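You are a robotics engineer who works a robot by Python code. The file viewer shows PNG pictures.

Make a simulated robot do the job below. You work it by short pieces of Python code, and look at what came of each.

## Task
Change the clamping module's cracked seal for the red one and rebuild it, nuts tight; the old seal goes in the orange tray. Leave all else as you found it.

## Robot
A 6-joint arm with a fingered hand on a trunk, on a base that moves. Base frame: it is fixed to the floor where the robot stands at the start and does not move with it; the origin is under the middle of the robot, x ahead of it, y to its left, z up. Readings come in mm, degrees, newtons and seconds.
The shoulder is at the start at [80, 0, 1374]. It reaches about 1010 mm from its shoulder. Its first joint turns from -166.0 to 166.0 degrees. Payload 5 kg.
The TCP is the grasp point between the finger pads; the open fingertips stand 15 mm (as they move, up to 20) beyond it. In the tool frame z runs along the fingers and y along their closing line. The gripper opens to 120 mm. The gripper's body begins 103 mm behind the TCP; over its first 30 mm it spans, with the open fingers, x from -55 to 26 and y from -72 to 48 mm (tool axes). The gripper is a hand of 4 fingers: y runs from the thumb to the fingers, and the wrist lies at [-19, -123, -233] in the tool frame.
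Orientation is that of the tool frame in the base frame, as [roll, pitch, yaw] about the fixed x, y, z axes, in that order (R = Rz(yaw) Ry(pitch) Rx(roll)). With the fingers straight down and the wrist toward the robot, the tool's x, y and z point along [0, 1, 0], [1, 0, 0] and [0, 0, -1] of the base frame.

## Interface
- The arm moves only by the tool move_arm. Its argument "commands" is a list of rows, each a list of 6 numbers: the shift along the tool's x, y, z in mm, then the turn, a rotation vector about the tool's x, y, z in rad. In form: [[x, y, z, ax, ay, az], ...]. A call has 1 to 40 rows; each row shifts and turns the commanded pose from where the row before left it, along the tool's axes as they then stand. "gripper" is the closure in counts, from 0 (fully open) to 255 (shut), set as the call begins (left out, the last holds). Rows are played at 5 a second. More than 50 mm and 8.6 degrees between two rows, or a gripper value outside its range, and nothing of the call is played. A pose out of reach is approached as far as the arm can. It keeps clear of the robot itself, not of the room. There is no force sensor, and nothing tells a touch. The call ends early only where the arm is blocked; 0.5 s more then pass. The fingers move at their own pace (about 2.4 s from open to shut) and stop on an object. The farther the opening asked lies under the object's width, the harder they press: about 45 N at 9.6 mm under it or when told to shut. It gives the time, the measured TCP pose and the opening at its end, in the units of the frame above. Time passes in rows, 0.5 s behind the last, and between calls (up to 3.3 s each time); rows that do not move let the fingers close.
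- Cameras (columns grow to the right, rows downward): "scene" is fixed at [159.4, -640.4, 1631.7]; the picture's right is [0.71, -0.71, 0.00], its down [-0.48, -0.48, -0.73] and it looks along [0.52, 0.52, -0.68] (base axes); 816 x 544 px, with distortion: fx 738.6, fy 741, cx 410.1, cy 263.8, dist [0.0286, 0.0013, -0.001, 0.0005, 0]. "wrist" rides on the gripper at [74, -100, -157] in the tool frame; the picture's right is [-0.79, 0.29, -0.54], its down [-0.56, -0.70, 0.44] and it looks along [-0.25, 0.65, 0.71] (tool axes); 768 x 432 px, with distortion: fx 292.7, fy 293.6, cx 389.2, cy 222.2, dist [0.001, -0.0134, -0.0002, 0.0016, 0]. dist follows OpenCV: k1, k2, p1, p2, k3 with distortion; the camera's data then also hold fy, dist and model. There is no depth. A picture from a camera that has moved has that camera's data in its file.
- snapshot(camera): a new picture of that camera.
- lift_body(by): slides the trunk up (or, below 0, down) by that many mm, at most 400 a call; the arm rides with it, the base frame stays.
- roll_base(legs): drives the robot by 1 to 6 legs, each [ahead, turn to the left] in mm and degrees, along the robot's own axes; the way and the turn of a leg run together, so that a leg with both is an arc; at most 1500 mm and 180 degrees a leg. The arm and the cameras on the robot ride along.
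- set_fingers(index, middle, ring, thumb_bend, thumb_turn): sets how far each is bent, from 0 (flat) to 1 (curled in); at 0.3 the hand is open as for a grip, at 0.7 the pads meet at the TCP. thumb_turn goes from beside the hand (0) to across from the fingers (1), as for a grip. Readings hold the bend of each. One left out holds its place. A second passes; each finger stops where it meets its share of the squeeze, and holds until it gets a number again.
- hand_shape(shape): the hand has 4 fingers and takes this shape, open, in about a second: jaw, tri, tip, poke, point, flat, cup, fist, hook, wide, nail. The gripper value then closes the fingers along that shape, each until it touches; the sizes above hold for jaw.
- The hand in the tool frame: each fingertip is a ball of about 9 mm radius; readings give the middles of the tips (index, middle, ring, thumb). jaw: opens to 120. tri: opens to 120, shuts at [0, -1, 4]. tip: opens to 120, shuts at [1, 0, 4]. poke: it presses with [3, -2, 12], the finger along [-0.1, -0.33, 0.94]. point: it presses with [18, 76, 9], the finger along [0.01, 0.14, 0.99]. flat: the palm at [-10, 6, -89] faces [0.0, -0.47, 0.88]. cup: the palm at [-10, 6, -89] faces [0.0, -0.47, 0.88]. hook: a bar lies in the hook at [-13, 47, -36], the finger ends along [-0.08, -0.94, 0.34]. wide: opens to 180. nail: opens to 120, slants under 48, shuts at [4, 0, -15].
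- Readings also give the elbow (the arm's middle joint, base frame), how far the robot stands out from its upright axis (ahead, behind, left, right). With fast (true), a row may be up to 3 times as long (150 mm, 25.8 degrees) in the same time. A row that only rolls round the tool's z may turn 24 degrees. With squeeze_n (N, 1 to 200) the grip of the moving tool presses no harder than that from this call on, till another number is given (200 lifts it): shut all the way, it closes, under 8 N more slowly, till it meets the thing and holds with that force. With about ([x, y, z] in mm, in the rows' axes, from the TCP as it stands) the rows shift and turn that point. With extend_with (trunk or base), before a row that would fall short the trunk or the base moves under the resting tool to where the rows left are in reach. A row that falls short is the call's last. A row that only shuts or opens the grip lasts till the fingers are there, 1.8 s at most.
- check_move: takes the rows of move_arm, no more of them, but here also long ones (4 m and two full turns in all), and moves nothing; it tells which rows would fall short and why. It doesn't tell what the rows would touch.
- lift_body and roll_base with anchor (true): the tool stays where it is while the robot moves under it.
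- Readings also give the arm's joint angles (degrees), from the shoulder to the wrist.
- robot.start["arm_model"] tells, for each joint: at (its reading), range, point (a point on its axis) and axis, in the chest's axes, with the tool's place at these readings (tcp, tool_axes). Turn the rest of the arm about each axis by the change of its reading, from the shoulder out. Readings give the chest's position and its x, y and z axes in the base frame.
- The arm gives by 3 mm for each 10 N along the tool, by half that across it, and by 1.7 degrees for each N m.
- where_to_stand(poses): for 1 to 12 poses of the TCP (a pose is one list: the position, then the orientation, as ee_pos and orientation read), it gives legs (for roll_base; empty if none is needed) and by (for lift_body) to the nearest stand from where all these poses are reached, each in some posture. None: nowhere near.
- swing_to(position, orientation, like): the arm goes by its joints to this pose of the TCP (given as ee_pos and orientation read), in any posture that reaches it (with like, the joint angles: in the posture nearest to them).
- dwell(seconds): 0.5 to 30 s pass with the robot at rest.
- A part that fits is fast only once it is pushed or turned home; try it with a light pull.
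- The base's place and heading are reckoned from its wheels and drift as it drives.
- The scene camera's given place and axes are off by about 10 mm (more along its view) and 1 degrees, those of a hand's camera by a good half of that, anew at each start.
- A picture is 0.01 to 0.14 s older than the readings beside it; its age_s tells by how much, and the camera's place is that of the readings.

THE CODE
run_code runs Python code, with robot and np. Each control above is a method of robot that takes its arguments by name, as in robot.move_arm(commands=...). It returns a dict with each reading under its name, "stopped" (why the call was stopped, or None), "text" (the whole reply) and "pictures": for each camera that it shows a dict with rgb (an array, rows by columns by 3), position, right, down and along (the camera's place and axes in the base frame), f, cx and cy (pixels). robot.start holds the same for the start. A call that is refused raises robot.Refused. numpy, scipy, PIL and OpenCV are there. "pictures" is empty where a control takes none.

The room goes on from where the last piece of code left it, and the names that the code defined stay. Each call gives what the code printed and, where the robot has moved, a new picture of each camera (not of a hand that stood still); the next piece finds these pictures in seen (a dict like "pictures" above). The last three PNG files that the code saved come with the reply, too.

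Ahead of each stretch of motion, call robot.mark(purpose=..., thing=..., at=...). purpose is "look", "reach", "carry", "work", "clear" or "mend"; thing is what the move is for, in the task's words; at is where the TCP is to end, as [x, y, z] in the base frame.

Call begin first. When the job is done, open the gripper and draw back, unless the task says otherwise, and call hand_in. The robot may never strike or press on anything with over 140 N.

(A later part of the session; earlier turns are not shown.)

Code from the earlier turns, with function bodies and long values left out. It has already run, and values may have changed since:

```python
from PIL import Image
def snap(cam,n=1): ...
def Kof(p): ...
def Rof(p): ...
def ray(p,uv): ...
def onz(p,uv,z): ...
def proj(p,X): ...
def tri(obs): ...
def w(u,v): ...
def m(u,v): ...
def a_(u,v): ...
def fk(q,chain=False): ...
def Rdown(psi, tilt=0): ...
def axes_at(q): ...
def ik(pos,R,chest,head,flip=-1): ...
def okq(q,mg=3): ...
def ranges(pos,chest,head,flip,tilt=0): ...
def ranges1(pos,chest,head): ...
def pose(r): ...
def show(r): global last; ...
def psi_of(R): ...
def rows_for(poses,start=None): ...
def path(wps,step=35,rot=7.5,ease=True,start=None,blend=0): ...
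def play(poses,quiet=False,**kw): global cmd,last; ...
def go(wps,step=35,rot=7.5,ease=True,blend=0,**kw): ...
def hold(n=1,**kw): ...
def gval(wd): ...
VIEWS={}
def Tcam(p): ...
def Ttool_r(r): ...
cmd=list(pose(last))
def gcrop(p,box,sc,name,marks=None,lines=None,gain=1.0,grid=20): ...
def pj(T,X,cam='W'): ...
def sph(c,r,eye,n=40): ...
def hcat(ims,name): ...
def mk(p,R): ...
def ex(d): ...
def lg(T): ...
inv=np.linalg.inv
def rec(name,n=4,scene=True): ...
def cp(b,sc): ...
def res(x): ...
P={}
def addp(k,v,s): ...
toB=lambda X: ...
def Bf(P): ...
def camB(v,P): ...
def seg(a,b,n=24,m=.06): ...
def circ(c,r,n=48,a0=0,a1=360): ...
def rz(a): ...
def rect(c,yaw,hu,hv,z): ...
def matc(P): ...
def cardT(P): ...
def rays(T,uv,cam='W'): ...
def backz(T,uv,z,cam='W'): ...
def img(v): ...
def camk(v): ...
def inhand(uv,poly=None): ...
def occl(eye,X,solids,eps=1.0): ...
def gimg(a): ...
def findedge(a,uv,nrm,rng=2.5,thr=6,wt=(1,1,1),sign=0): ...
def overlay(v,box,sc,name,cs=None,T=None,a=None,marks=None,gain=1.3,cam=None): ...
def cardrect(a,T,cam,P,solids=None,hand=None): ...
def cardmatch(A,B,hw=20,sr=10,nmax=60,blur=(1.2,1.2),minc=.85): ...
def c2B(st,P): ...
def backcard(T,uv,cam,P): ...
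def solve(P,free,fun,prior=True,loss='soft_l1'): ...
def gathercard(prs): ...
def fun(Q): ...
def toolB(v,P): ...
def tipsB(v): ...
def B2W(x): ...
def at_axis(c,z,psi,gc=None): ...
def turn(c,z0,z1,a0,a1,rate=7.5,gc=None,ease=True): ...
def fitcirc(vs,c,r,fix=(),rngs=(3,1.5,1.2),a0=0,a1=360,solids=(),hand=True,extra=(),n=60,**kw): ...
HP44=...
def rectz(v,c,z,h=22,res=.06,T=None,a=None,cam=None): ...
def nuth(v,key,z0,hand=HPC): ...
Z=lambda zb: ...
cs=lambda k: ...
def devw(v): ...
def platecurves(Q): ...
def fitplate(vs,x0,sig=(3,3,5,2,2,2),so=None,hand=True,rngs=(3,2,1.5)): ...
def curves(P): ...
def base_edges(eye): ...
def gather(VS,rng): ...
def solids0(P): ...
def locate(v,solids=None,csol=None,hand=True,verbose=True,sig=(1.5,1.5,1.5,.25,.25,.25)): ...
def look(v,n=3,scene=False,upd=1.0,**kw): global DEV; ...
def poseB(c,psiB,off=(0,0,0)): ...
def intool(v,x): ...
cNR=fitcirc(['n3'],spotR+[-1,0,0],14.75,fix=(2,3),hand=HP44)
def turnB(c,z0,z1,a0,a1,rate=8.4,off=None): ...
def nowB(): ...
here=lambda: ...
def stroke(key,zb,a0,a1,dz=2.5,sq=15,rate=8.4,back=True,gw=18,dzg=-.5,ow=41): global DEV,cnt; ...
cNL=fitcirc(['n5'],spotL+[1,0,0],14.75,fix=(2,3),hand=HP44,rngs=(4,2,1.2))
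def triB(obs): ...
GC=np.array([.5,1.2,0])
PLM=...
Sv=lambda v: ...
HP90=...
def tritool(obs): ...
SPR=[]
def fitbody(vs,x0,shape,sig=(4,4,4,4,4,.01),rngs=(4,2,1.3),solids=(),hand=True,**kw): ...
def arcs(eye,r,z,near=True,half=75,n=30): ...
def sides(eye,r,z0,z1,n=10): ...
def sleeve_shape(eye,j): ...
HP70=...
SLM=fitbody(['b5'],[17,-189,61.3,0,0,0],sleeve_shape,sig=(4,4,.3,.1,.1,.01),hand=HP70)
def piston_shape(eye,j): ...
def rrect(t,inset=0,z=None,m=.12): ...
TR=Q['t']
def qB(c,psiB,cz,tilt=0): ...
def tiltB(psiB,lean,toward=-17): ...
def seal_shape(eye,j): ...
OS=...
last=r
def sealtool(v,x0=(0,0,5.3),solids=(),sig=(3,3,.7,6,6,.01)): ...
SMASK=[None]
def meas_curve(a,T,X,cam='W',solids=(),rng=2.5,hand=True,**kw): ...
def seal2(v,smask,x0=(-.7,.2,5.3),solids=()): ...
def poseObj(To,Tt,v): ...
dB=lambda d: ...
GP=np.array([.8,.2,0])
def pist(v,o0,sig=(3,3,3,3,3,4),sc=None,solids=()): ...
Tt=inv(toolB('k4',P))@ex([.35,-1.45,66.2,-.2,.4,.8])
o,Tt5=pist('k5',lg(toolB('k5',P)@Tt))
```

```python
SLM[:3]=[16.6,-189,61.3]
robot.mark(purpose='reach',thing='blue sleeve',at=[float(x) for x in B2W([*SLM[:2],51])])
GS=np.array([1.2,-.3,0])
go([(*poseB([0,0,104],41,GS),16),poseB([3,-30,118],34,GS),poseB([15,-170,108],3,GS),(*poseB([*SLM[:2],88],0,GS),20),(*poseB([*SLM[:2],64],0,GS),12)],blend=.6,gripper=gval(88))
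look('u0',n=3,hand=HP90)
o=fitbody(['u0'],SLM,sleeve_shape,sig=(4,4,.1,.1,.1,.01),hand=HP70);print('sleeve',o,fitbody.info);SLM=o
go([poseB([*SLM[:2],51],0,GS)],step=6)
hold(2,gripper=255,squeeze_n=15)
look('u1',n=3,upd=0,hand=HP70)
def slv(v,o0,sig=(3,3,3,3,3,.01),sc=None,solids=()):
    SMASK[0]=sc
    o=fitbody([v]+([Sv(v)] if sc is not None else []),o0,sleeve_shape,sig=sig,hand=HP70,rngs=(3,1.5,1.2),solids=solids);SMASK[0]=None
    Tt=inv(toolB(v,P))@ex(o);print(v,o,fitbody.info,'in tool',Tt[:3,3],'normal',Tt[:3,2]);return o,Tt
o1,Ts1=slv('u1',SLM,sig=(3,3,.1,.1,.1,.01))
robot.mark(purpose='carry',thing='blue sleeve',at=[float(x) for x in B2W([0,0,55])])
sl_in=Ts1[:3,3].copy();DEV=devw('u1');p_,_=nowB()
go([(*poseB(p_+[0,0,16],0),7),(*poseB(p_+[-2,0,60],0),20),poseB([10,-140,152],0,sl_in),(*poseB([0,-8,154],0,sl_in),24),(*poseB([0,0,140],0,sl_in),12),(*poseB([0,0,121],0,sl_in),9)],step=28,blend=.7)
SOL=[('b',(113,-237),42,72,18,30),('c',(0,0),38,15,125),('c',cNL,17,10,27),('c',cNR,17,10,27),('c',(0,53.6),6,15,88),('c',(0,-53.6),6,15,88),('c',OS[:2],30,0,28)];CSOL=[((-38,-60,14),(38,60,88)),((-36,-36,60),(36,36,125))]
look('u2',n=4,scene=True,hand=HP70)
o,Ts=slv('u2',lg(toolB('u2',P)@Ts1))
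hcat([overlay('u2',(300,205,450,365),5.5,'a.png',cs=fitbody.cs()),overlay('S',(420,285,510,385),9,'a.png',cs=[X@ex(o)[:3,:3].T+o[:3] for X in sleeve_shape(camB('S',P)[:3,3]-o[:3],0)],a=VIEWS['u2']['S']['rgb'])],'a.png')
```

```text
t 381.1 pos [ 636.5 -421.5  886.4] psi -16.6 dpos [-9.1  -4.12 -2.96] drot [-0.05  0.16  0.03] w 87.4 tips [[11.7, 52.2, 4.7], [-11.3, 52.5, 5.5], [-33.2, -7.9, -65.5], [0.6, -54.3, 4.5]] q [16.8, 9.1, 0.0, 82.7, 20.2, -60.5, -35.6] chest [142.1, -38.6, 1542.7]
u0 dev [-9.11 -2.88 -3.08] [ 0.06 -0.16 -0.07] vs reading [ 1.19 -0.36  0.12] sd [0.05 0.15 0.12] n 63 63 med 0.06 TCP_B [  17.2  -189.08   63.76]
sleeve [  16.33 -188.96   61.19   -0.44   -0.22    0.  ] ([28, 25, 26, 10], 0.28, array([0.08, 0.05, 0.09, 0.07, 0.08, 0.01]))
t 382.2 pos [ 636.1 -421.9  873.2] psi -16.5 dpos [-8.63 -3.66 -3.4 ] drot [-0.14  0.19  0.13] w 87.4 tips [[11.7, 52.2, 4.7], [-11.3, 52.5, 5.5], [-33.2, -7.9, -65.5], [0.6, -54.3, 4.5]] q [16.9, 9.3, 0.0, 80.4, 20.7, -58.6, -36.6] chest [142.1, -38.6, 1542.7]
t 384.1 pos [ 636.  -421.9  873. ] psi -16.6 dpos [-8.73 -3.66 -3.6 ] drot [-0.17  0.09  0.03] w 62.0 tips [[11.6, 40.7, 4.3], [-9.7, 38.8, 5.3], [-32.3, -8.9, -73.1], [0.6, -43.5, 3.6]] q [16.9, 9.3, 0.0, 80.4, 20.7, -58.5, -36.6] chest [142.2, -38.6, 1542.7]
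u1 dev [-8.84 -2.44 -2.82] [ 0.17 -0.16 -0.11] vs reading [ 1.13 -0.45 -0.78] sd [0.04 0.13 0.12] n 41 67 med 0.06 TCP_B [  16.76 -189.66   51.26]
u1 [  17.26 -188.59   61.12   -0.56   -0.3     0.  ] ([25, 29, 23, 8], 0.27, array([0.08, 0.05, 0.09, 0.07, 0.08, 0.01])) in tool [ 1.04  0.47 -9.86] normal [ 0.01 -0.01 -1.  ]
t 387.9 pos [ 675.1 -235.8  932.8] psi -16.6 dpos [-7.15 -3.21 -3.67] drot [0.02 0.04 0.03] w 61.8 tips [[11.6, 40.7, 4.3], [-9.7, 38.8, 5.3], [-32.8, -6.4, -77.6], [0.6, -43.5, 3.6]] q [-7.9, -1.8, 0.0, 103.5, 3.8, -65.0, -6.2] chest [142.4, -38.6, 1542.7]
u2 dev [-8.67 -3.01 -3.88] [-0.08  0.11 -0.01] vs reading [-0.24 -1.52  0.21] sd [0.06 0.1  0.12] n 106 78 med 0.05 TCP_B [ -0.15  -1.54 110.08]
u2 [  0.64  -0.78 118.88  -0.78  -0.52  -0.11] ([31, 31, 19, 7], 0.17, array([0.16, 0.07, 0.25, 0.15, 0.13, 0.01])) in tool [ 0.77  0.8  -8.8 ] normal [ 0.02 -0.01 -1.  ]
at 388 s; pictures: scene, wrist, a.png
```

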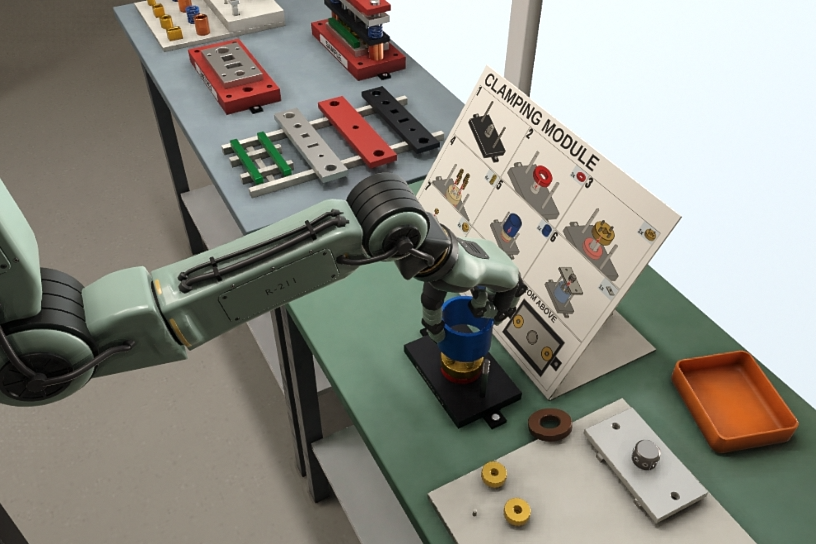

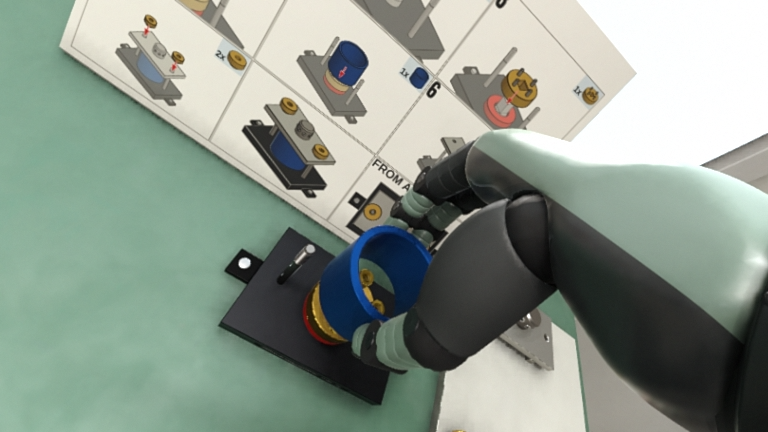

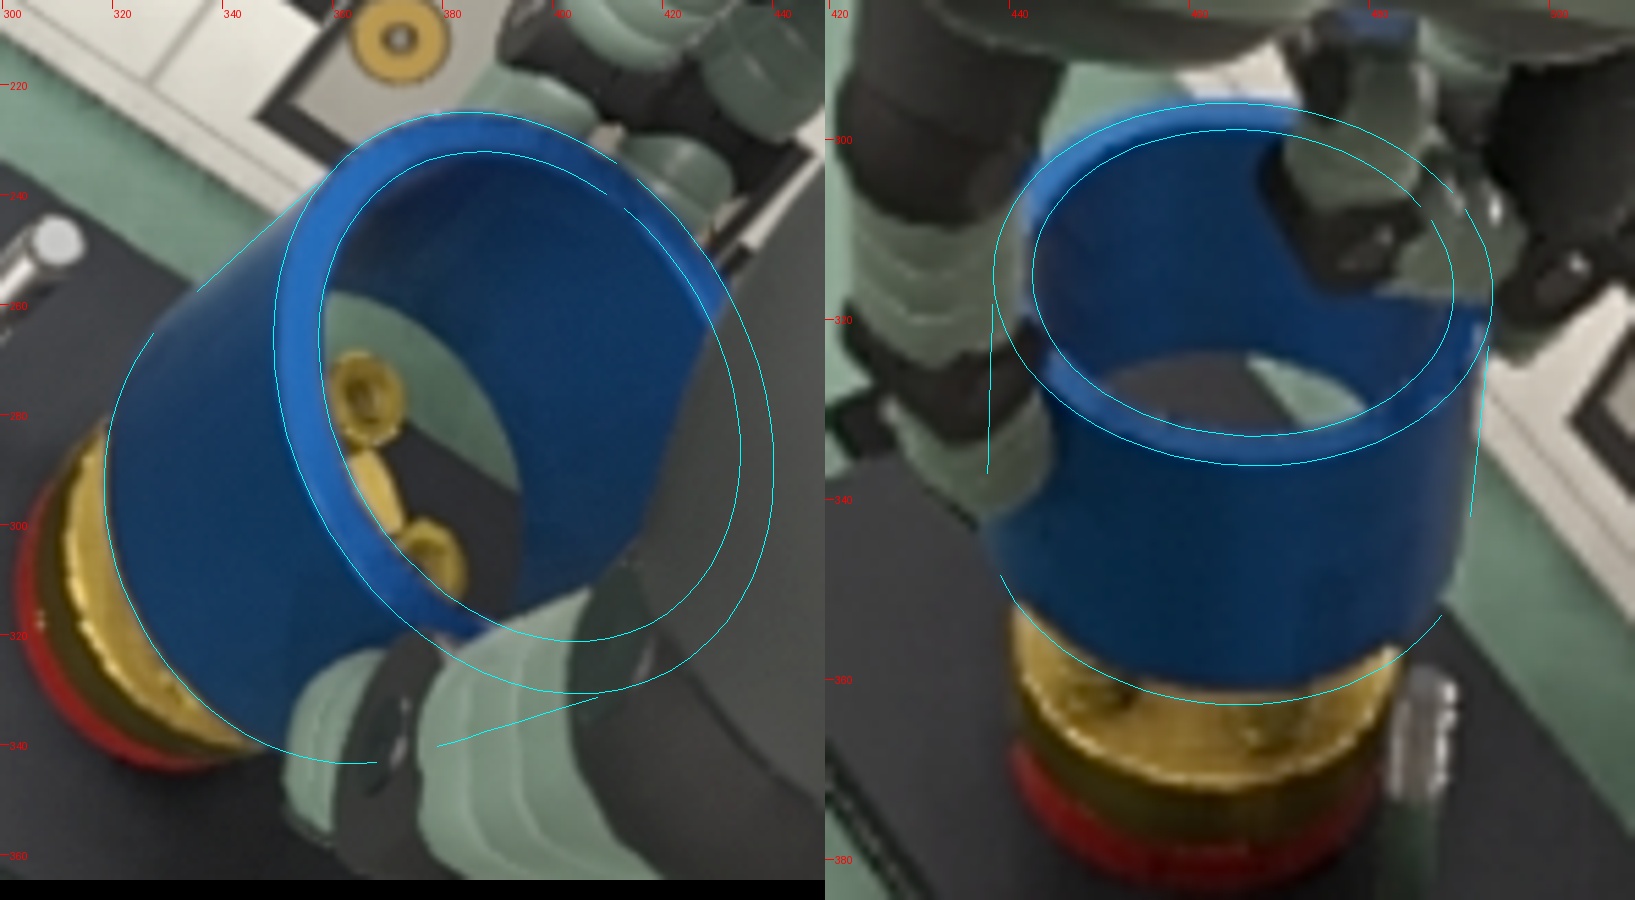

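```python
def sleeve_shape(eye,j): return [circ([0,0,0],35.4,60),circ([0,0,0],30.1,60),arcs(eye,35.2,-50.2,half=65),arcs(eye,30.2,-50.4,near=False,half=35,n=14)]+sides(eye,35.5,-46,-5)
print('ref seated');SMASK[0]=None
print(fitbody(['b0',Sv('b0')],[0,0,65,0,0,0],lambda e,j:[c for i,c in enumerate(sleeve_shape(e,j)) if i!=3],sig=(3,3,3,3,3,.01),hand=HP90,rngs=(2,1.5,1.2),solids=[('c',(0,-53.6),5.5,15,88)]))
mask=lambda dy:[[400,270+dy],[520,270+dy],[520,322+dy],[472,320+dy],[466,292+dy],[447,292+dy],[446,346+dy],[400,346+dy]]
o,Ts=slv('u2',o,sc=mask(0),solids=[('c',(0,-53.6),5.5,15,88)])
go([(*poseObj(ex([0,0,116,0,0,0]),Ts,'u2'),2),(*poseObj(ex([0,0,96,0,0,0]),Ts,'u2'),5)],rot=1)
look('u3',n=4,scene=True,hand=HP70)
o,Ts=slv('u3',lg(toolB('u3',P)@Ts),sc=mask(12),solids=[('c',(0,-53.6),5.5,15,88)]+[('c',x,7.5,41,65) for x in SPR])
hcat([overlay('u3',(300,205,450,365),5.5,'a.png',cs=fitbody.cs()),overlay('S',(420,295,510,395),9,'a.png',cs=fitbody.cs(1),a=VIEWS['u3']['S']['rgb'])],'a.png')
```

```text
ref seated
[ 0.15  0.42 64.91  0.2  -0.11  0.  ]
u2 [ -0.24  -0.42 120.21  -0.03  -0.76  -0.11] ([32, 26, 21, 12, 6, 22, 26, 27, 14, 9], 0.19, array([0.08, 0.04, 0.09, 0.09, 0.08, 0.01])) in tool [  1.13  -0.08 -10.13] normal [ 0.   -0.01 -1.  ]
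t 389.8 pos [ 675.6 -235.3  909. ] psi -16.6 dpos [-6.9  -3.1  -3.16] drot [-0.25 -0.05 -0.08] w 61.8 tips [[11.6, 40.7, 4.3], [-9.7, 38.8, 5.3], [-32.8, -6.4, -77.6], [0.6, -43.5, 3.6]] q [-8.0, -1.5, 0.0, 99.5, 3.6, -61.9, -6.3] chest [142.4, -38.6, 1542.7]
u3 dev [-8.54 -3.69 -2.94] [-0.16 -0.11  0.1 ] vs reading [-1.04 -1.41 -0.2 ] sd [0.06 0.06 0.11] n 106 67 med 0.06 TCP_B [ 0.32 -1.71 86.71]
u3 [ 0.56 -0.51 96.4   0.06  0.46 -0.11] ([33, 28, 16, 5, 26, 26, 23, 3, 9], 0.18, array([0.08, 0.04, 0.1 , 0.1 , 0.1 , 0.01])) in tool [ 1.19  0.14 -9.69] normal [-0. -0. -1.]
at 390 s; pictures: scene, wrist, a.png
```

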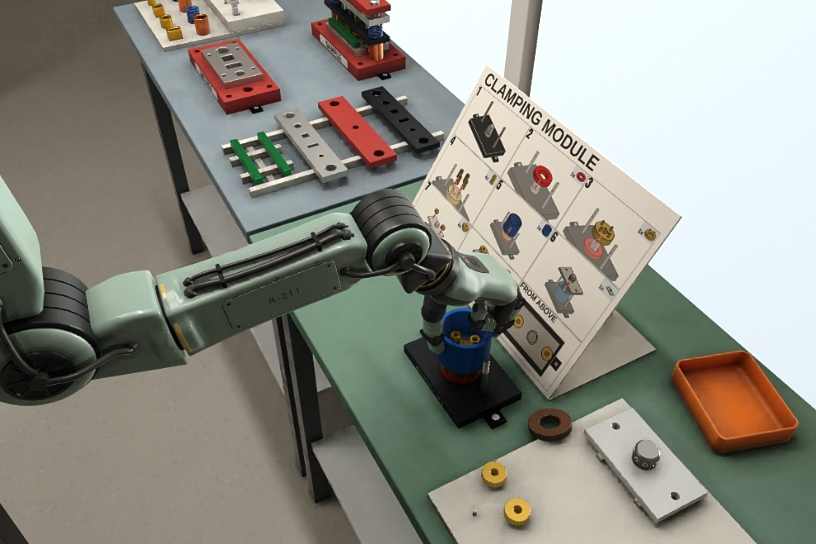

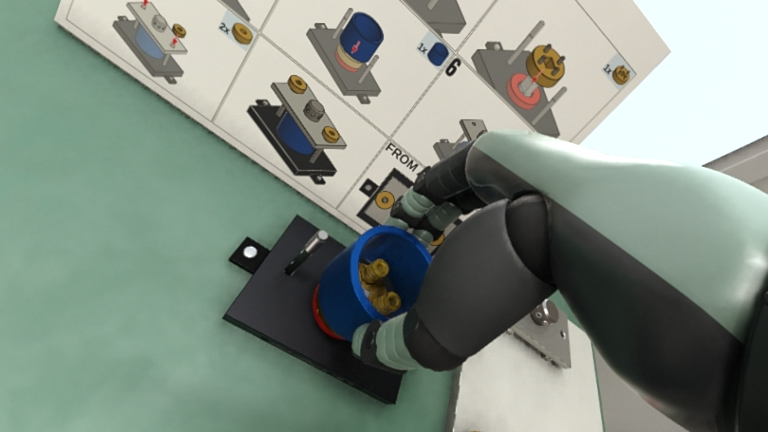

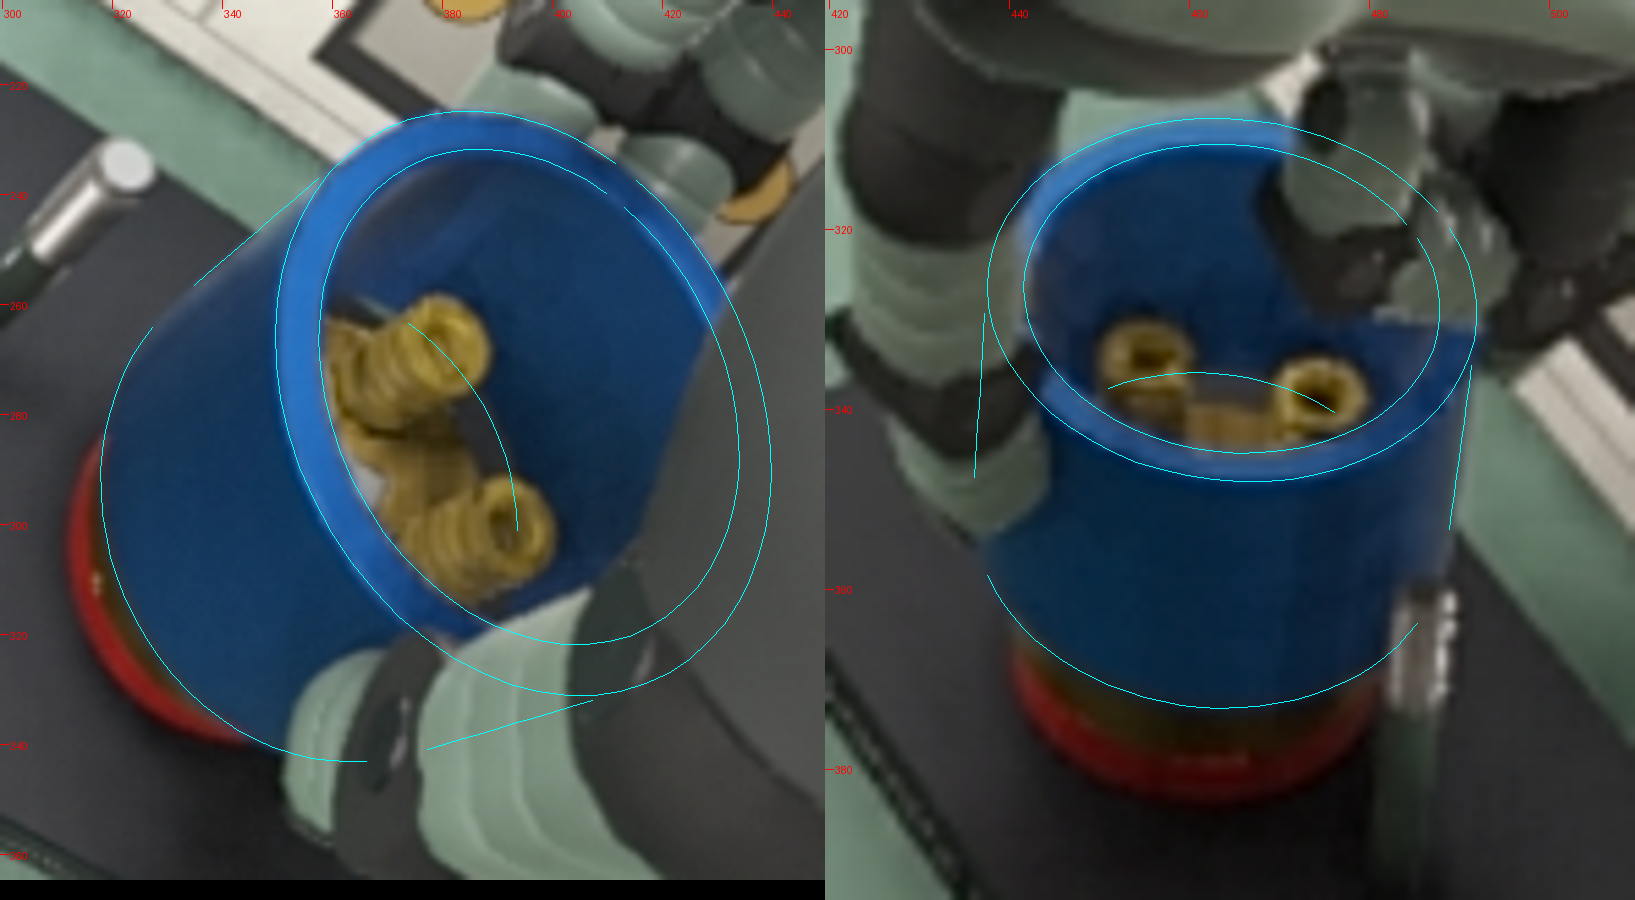

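```python
go([(cmd[0]+dB([-.2,.8,-1.5]),cmd[1],1.5),(cmd[0]+dB([-.2,.8,-11]),cmd[1],3)])
look('u4',n=2,scene=True,hand=HP70,upd=0)
so_=[('c',(0,-53.6),5.5,15,88)]+[('c',x,7.5,41,65) for x in SPR]
o,Ts4=slv('u4',lg(toolB('u4',P)@Ts),sc=mask(17),solids=so_)
if o[2]<87.5 and abs(o[3:5]).max()<2:
    go([(cmd[0]+dB([-.5*(o[0]-.1),-.5*(o[1]-.3),-(o[2]-64.9)-1.2]),cmd[1],4)])
    look('u5',n=3,scene=True,hand=HP70,upd=0)
    o,Ts5=slv('u5',lg(toolB('u5',P)@Ts),sc=mask(28),solids=so_)
    hcat([overlay('u5',(300,205,450,365),5.5,'a.png',cs=fitbody.cs()),overlay('S',(420,300,510,400),9,'a.png',cs=fitbody.cs(1),a=VIEWS['u5']['S']['rgb'])],'a.png')
```

```text
t 391.3 pos [ 673.4 -233.8  897. ] psi -16.7 dpos [-9.12 -2.42 -4.16] drot [-0.25 -0.05 -0.18] w 61.8 tips [[11.6, 40.7, 4.3], [-9.7, 38.8, 5.3], [-32.8, -6.4, -77.6], [0.6, -43.5, 3.6]] q [-8.1, -1.6, 0.0, 97.7, 3.6, -60.0, -6.3] chest [142.5, -38.6, 1542.7]
u4 dev [-8.96 -3.65 -3.16] [-0.11 -0.12  0.11] vs reading [-1.13  0.49 -1.01] sd [0.06 0.06 0.11] n 102 64 med 0.06 TCP_B [-0.29 -0.99 75.49]
u4 [-0.15  0.2  85.07  0.43  0.58 -0.11] ([34, 31, 14, 7, 23, 28, 18, 6], 0.22, array([0.08, 0.04, 0.1 , 0.12, 0.11, 0.01])) in tool [ 1.18  0.04 -9.58] normal [-0.01 -0.   -1.  ]
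t 393.0 pos [ 674.5 -234.7  877.1] psi -16.7 dpos [-8.13 -3.34 -2.69] drot [-0.18 -0.17 -0.18] w 61.8 tips [[11.6, 40.7, 4.3], [-9.7, 38.8, 5.3], [-32.8, -6.4, -77.6], [0.6, -43.5, 3.6]] q [-8.2, -1.5, 0.0, 94.2, 3.7, -56.5, -6.4] chest [142.2, -38.6, 1542.7]
u5 dev [-8.78 -3.24 -1.76] [-0.22 -0.14  0.14] vs reading [-0.09 -0.66 -0.92] sd [0.06 0.05 0.11] n 99 61 med 0.06 TCP_B [-0.11 -0.5  55.52]
u5 [ 0.26  0.57 65.    0.1  -0.24 -0.15] ([32, 25, 14, 4, 6, 24, 31, 2, 4], 0.19, array([0.09, 0.04, 0.11, 0.1 , 0.12, 0.01])) in tool [ 1.04  0.28 -9.48] normal [-0.   -0.01 -1.  ]
at 393 s; pictures: scene, wrist, a.png
```

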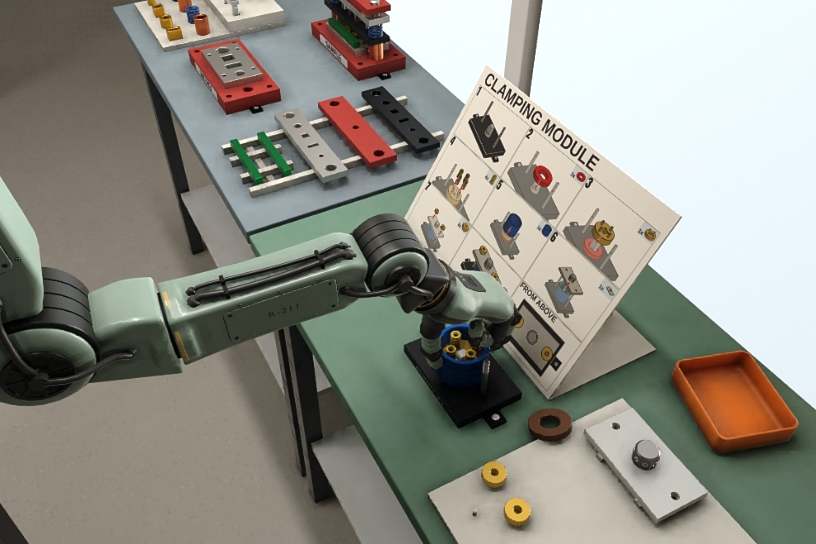

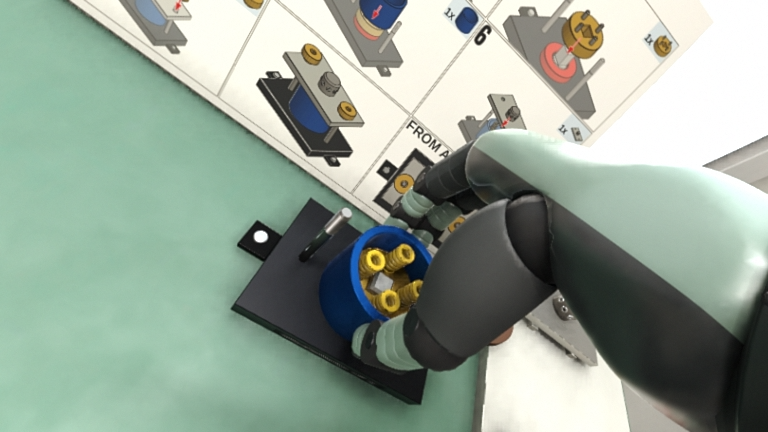

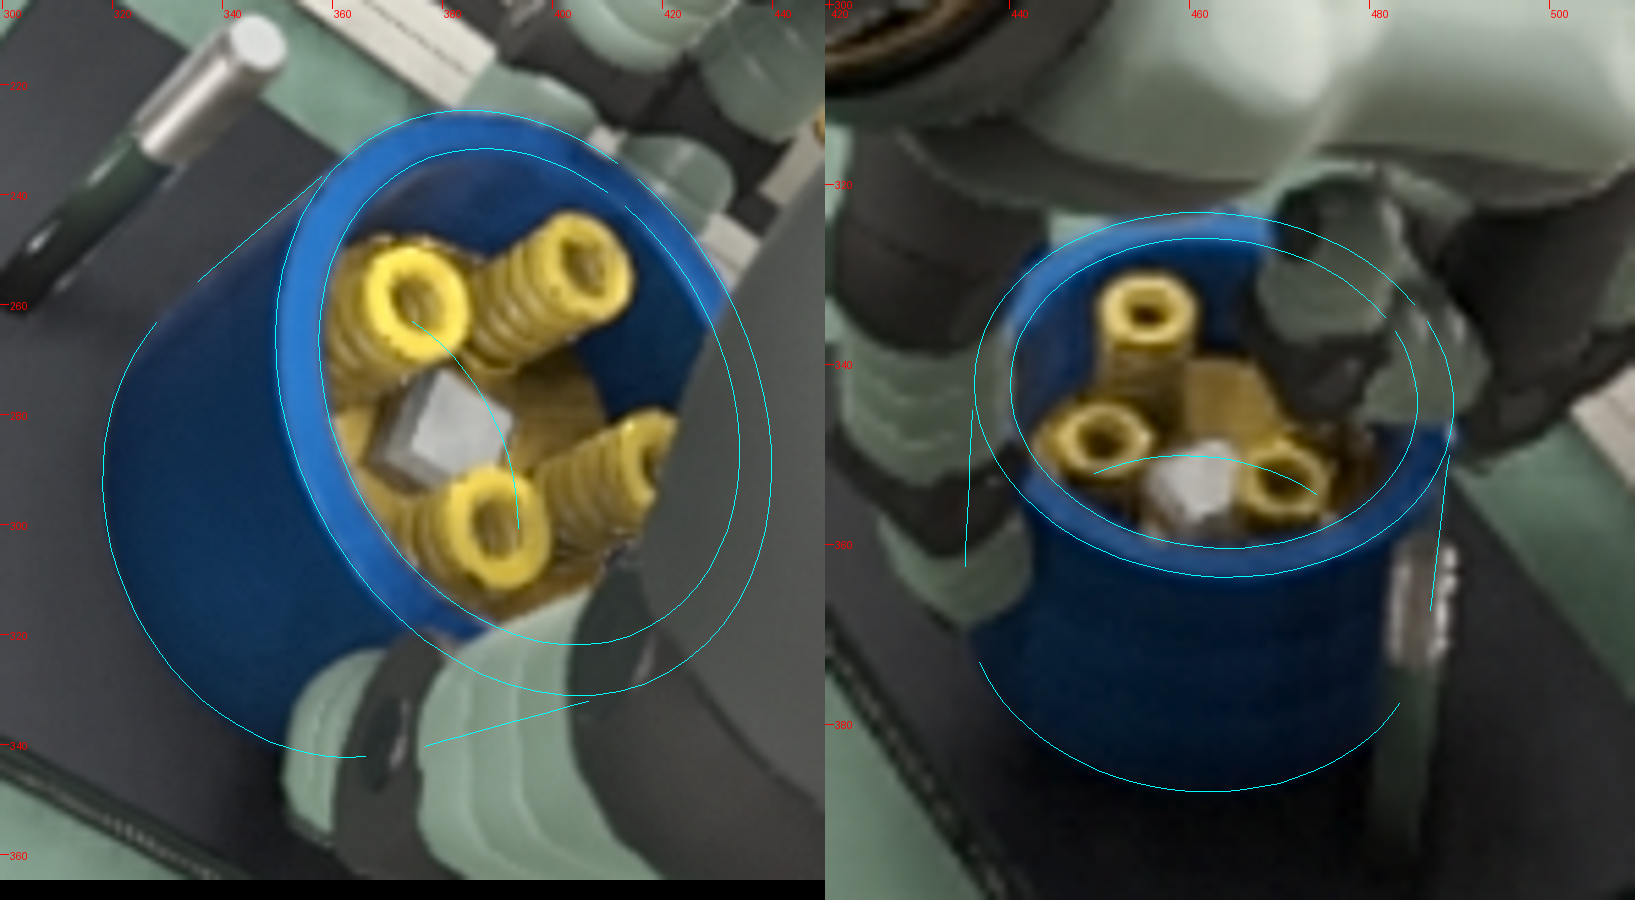

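```python
import inspect
print(nowB(), DEV, GC)
```

```text
(array([ 0.25, -0.86, 54.34]), np.float64(0.10561626097743952)) [-8.54 -3.69 -2.94] [0.5 1.2 0. ]
at 393 s; pictures: none, as the robot has not moved
```

```python
print({k:np.round(v,2) for k,v in P.items() if not k.startswith('d')})
print(PLM,SOL,CSOL,TR,OS,cNL,cNR)
Image.fromarray(seen['scene']['rgb']).resize((1632,1088),Image.BICUBIC).save('a.png')
Image.fromarray(seen['wrist']['rgb']).resize((1536,864),Image.BICUBIC).save('b.png')
print(list(VIEWS.keys()))
print({k:last[k] for k in last if k not in('pictures','text')})
```

```text
{'B': array([-0.76, -1.11, -0.99, -0.01,  0.06, -0.19]), 'X': array([-0.89,  3.08, -1.99,  0.25,  0.42, -0.24]), 'S': array([-4.44, -1.87, -0.12, -0.04,  0.57, -0.17]), 'base': array([49.66, 74.57, 14.26]), 'plate': array([-0.04,  0.01,  0.04, 37.61, 67.37, 74.92,  6.  ]), 'nL': array([ 0.56, 53.83, 90.21]), 'nR': array([  0.22, -53.43,  90.38]), 'nut': array([14.75,  4.53]), 'mat': array([-133.84, -140.62,   -0.38,  298.72,  248.78,   10.56]), 'card': array([76.25,  0.01, 29.87]), 'knob': array([ 0. ,  0. , 95.5, 13. ]), 'bz': array([0.])}
[ 114.15 -235.54   29.33   -0.78    0.02   -1.98] [('b', (113, -237), 42, 72, 18, 30), ('c', (0, 0), 38, 15, 125), ('c', array([ -54.69, -162.72,   25.96,   14.75]), 17, 10, 27), ('c', array([ -57.13, -216.06,   25.96,   14.75]), 17, 10, 27), ('c', (0, 53.6), 6, 15, 88), ('c', (0, -53.6), 6, 15, 88), ('c', array([  52.68, -131.2 ]), 30, 0, 28)] [((-38, -60, 14), (38, 60, 88)), ((-36, -36, 60), (36, 36, 125))] [ 285.81 -217.35  -17.03   52.95   63.28   32.93] [  52.68 -131.2    17.56  -18.38    0.41   -0.  ] [ -54.69 -162.72   25.96   14.75] [ -57.13 -216.06   25.96   14.75]
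['v0', 'v1', 'v2', 'v3', 'g0', 'g1', 'g2', 'g3', 'g4', 'h1', 'h2', 's1a', 's1b', 's2a', 's2b', 's3a', 's3b', 's4a', 's4b', 's5a', 's5b', 's6a', 's6b', 'x', 's7a', 's7b', 's8a', 's8b', 's9a', 's9b', 's10a', 's10b', 's11a', 's11b', 's12a', 's12b', 's13a', 's13b', 'n1', 'n2', 'n3', 'l0', 's14a', 's14b', 's15a', 's15b', 's16a', 's16b', 's17a', 's17b', 's18a', 's18b', 's19a', 's19b', 's20a', 's20b', 's21a', 's21b', 's22a', 's22b', 's23a', 's23b', 's24a', 's24b', 's25a', 's25b', 's26a', 's26b', 's27a', 's27b', 's28a', 's28b', 'n4', 'n5', 'p0', 'p1', 'p2', 'p3', 'p4', 'p5', 'p6', 'b0', 'b1', 'b2', 'b3', 'b4', 'b5', 'q0', 'q1', 'q2', 'q3', 'q4', 'q5', 'q6', 'q7', 'o1', 'o2', 'o3', 'o4', 'o5', 'o5b', 'r0', 'r1', 'r2', 'r3', 'r4', 'r5', 'r6', 'r7', 'r8', 'k0', 'k1', 'k2', 'k3', 'k4', 'k5', 'k6', 'k7', 'k8', 'u0', 'u1', 'u2', 'u3', 'u4', 'u5']
{'stopped': None, 't': 393.0, 'ee_pos': [674.5, -234.7, 877.1], 'orientation': [-179.4, 0.1, 73.3], 'width': 61.8, 'shape': 'tri', 'bend': [0.49, 0.5, 1.0, 0.49, 1.0], 'fingertips': [[11.6, 40.7, 4.3], [-9.7, 38.8, 5.3], [-32.8, -6.4, -77.6], [0.6, -43.5, 3.6]], 'joint angles': [-8.2, -1.5, 0.0, 94.2, 3.7, -56.5, -6.4], 'elbow': [239.0, -91.9, 1136.4], "joints allow a turn about the tool's z of": [170.0, -150.0], 'trunk travel left (down, up)': [-823.0, 17.0], 'robot x, y, heading': [143.2, -40.6, -30.2], 'stands out': [642.0, 296.0, 338.0, 338.0], 'chest position': [142.2, -38.6, 1542.7], 'chest axes': [[0.8642, -0.5032, -0.0001], [0.5032, 0.8642, 0.0], [0.0001, -0.0001, 1.0]]}
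at 393 s; pictures: a.png, b.png
```

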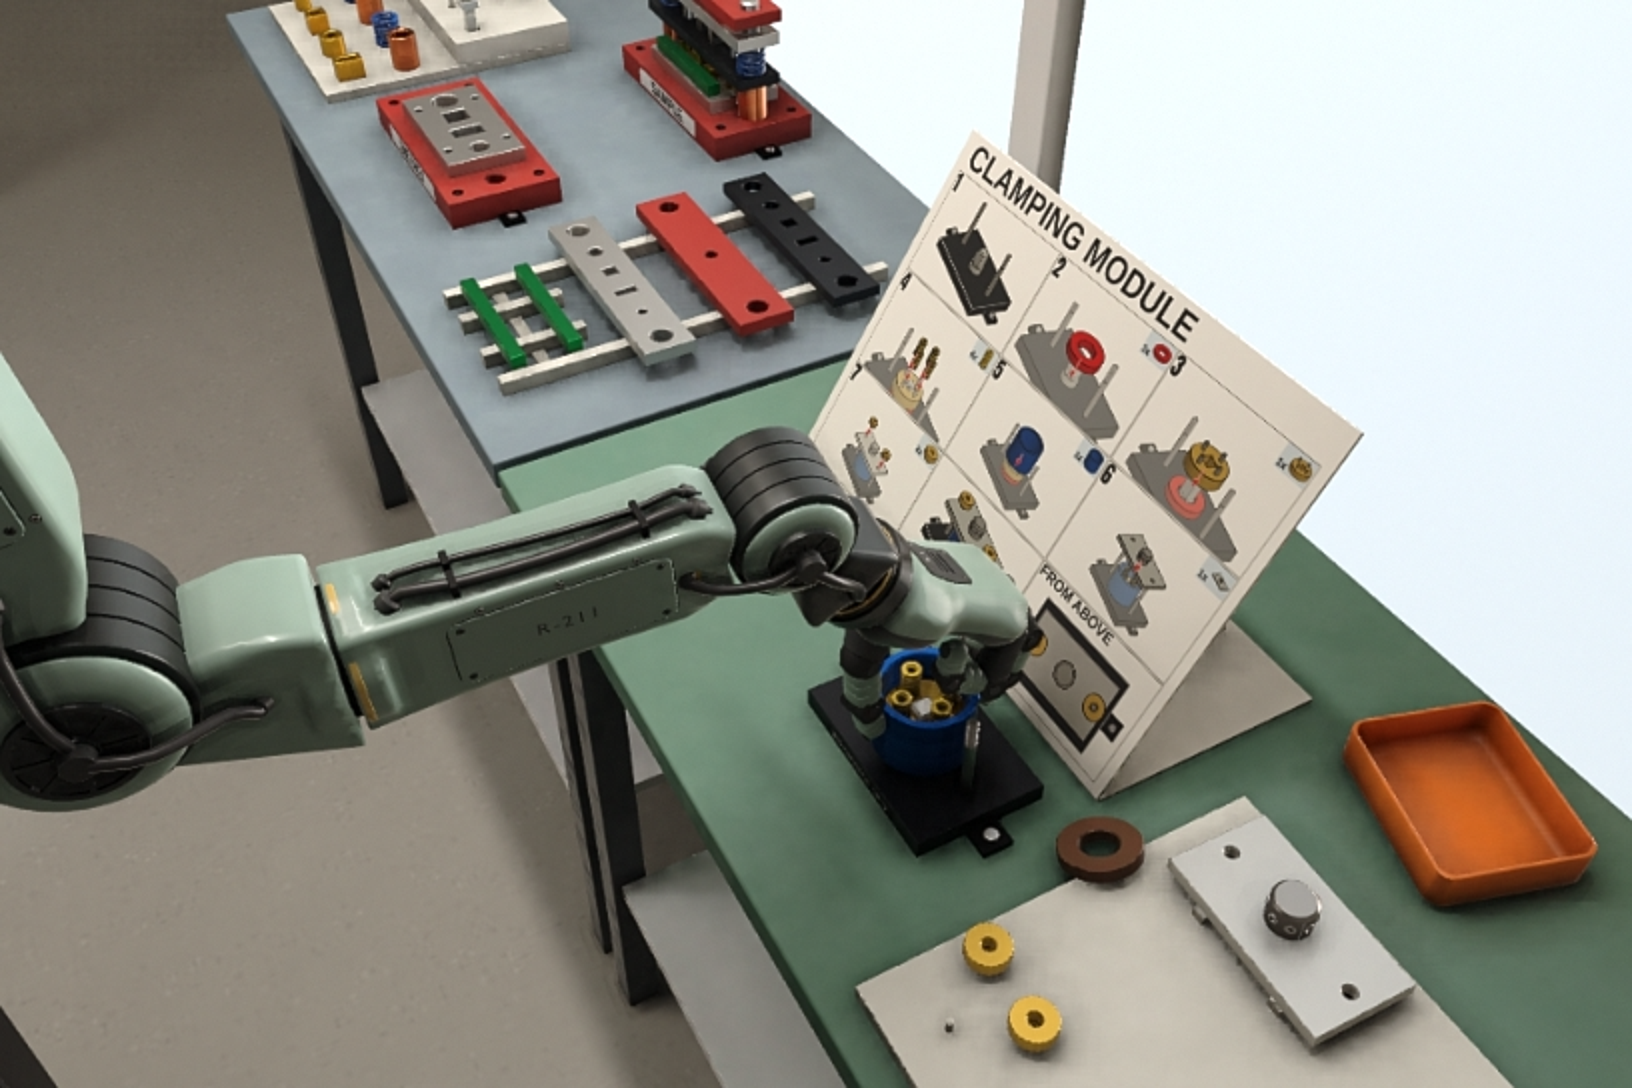

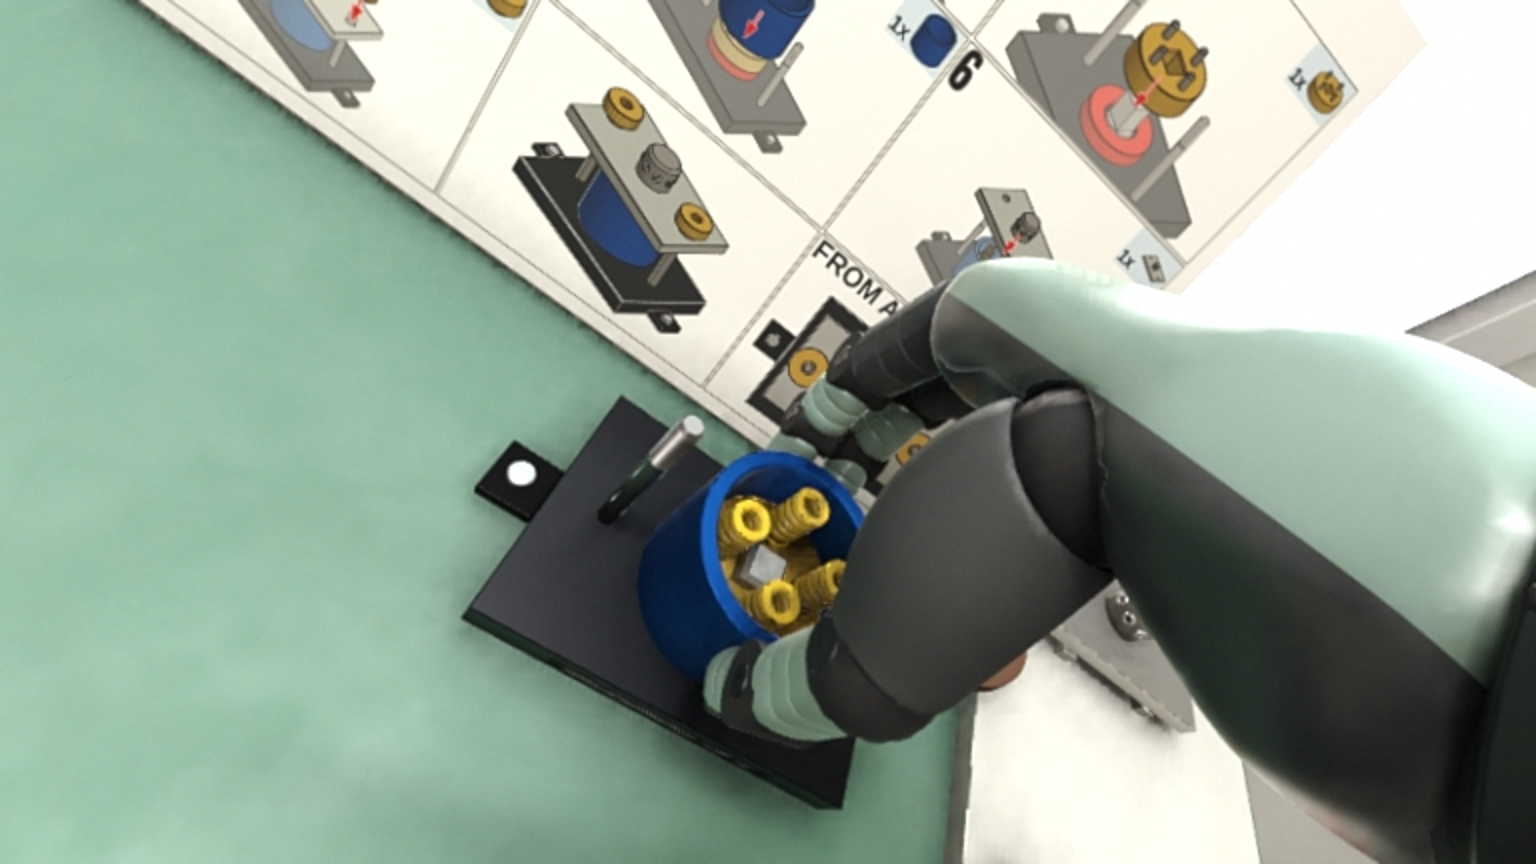

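```python
a=robot.start['pictures']['scene']['rgb']
i1=gcrop(a,(400,330,816,544),3.5,'a.png',gain=1.2)
i2=gcrop(seen['scene']['rgb'],(400,330,816,544),3.5,'b.png',gain=1.2)
```

```text
at 393 s; pictures: a.png, b.png
```

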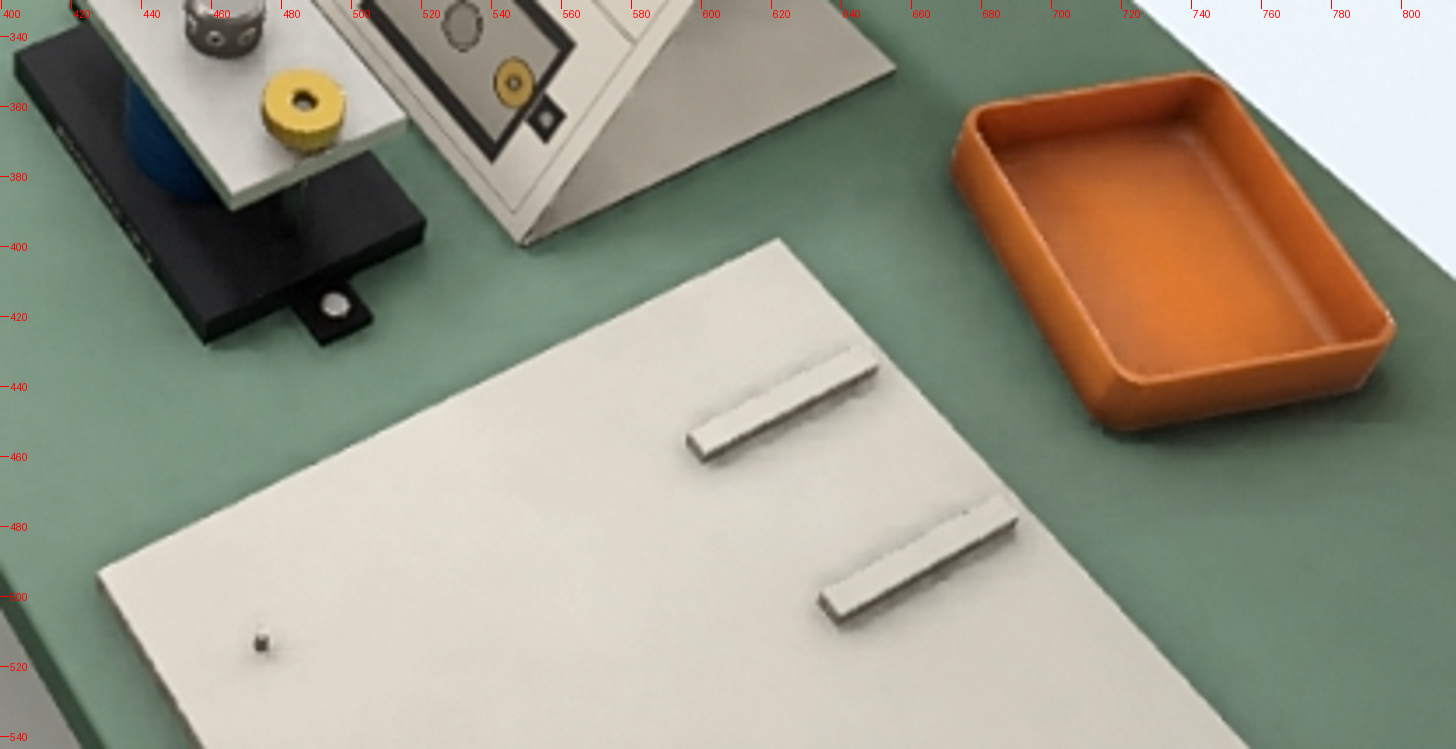

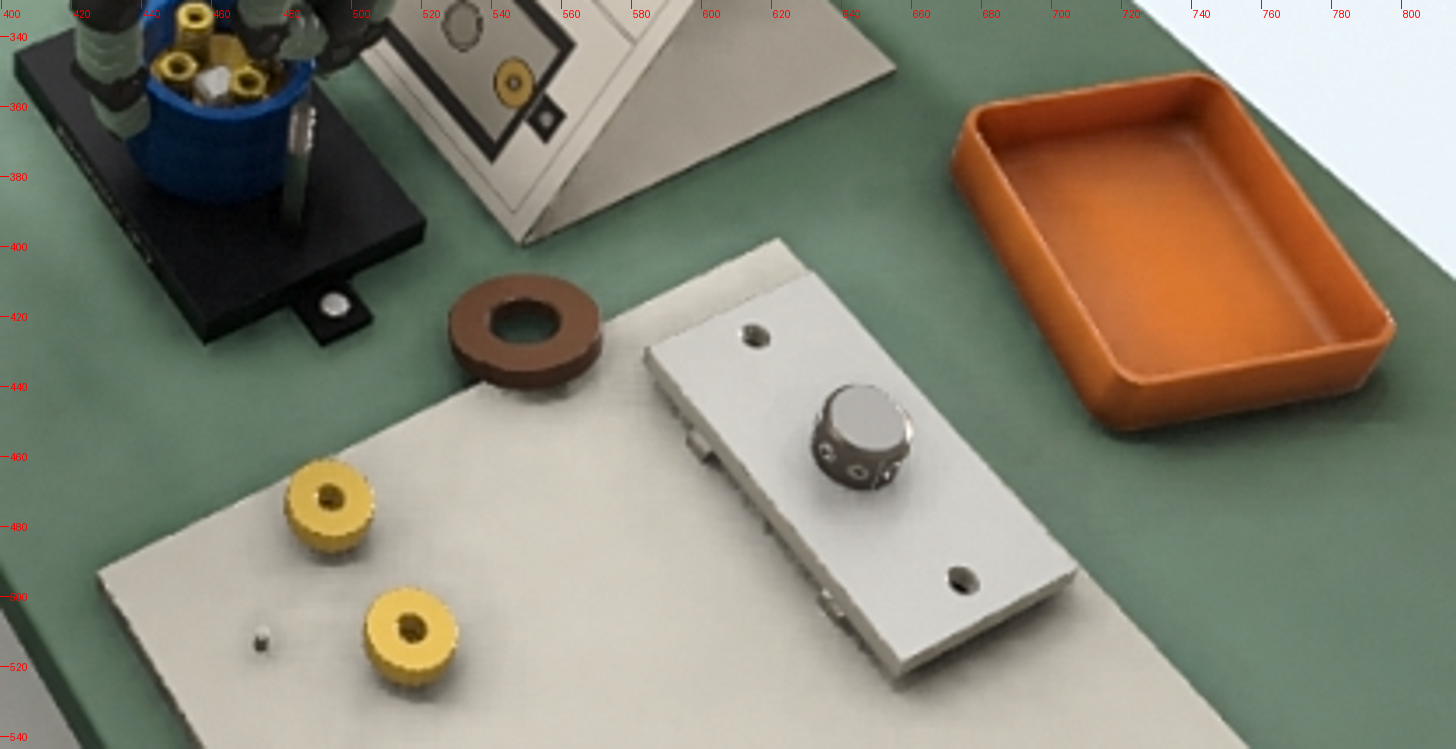

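```python
GC=np.array([.5,1.2,0])
robot.mark(purpose='clear',thing='sleeve',at=list(B2W([0,0,112])))
hold(3,gripper=gval(86),quiet=True)
p_,a_=nowB()
go([poseB([p_[0],p_[1],112],0)],step=22,quiet=True)
robot.mark(purpose='reach',thing='top plate',at=list(B2W([*PLM[:2],PLM[2]+16])))
go([poseB([20,-140,118],0),poseB([PLM[0],PLM[1],100],PLM[5],GC),poseB([PLM[0],PLM[1],76],PLM[5],GC)],step=38,blend=25,gripper=gval(46))
SOL=[('b',(113,-237),42,72,18,30),('c',(0,0),38,15,70),('c',cNL,17,10,27),('c',cNR,17,10,27),('c',(0,53.6),6,15,88),('c',(0,-53.6),6,15,88),('c',OS[:2],30,0,28)]
CSOL=[((-38,-60,14),(38,60,88))]
look('w0',n=3,scene=True,hand=HP44)
Image.fromarray(img('w0')).resize((1536,864),Image.BICUBIC).save('a.png')
gcrop(VIEWS['w0']['S']['rgb'],(380,280,720,544),4,'b.png',gain=1.2)
```

```text
t 398.4 pos [ 713.9 -492.5  899.7] psi -18.8 dpos [-9.45 -3.59 -1.67] drot [-0.01  0.26 -0.19] w 45.5 tips [[11.8, 32.5, 5.2], [-11.2, 32.2, 5.1], [-32.4, -7.6, -65.3], [-0.1, -32.5, 4.0]] q [15.6, 25.5, 0.0, 61.0, 19.4, -54.5, -33.8] chest [142.2, -40.5, 1542.9]
w0 dev [-9.99 -2.83 -1.53] [ 0.17 -0.04  0.19] vs reading [ 0.55 -0.75 -0.13] sd [0.09 0.23 0.1 ] n 55 32 med 0.08 TCP_B [ 111.3  -235.58   77.41]
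at 398 s; pictures: scene, wrist, a.png, b.png
```

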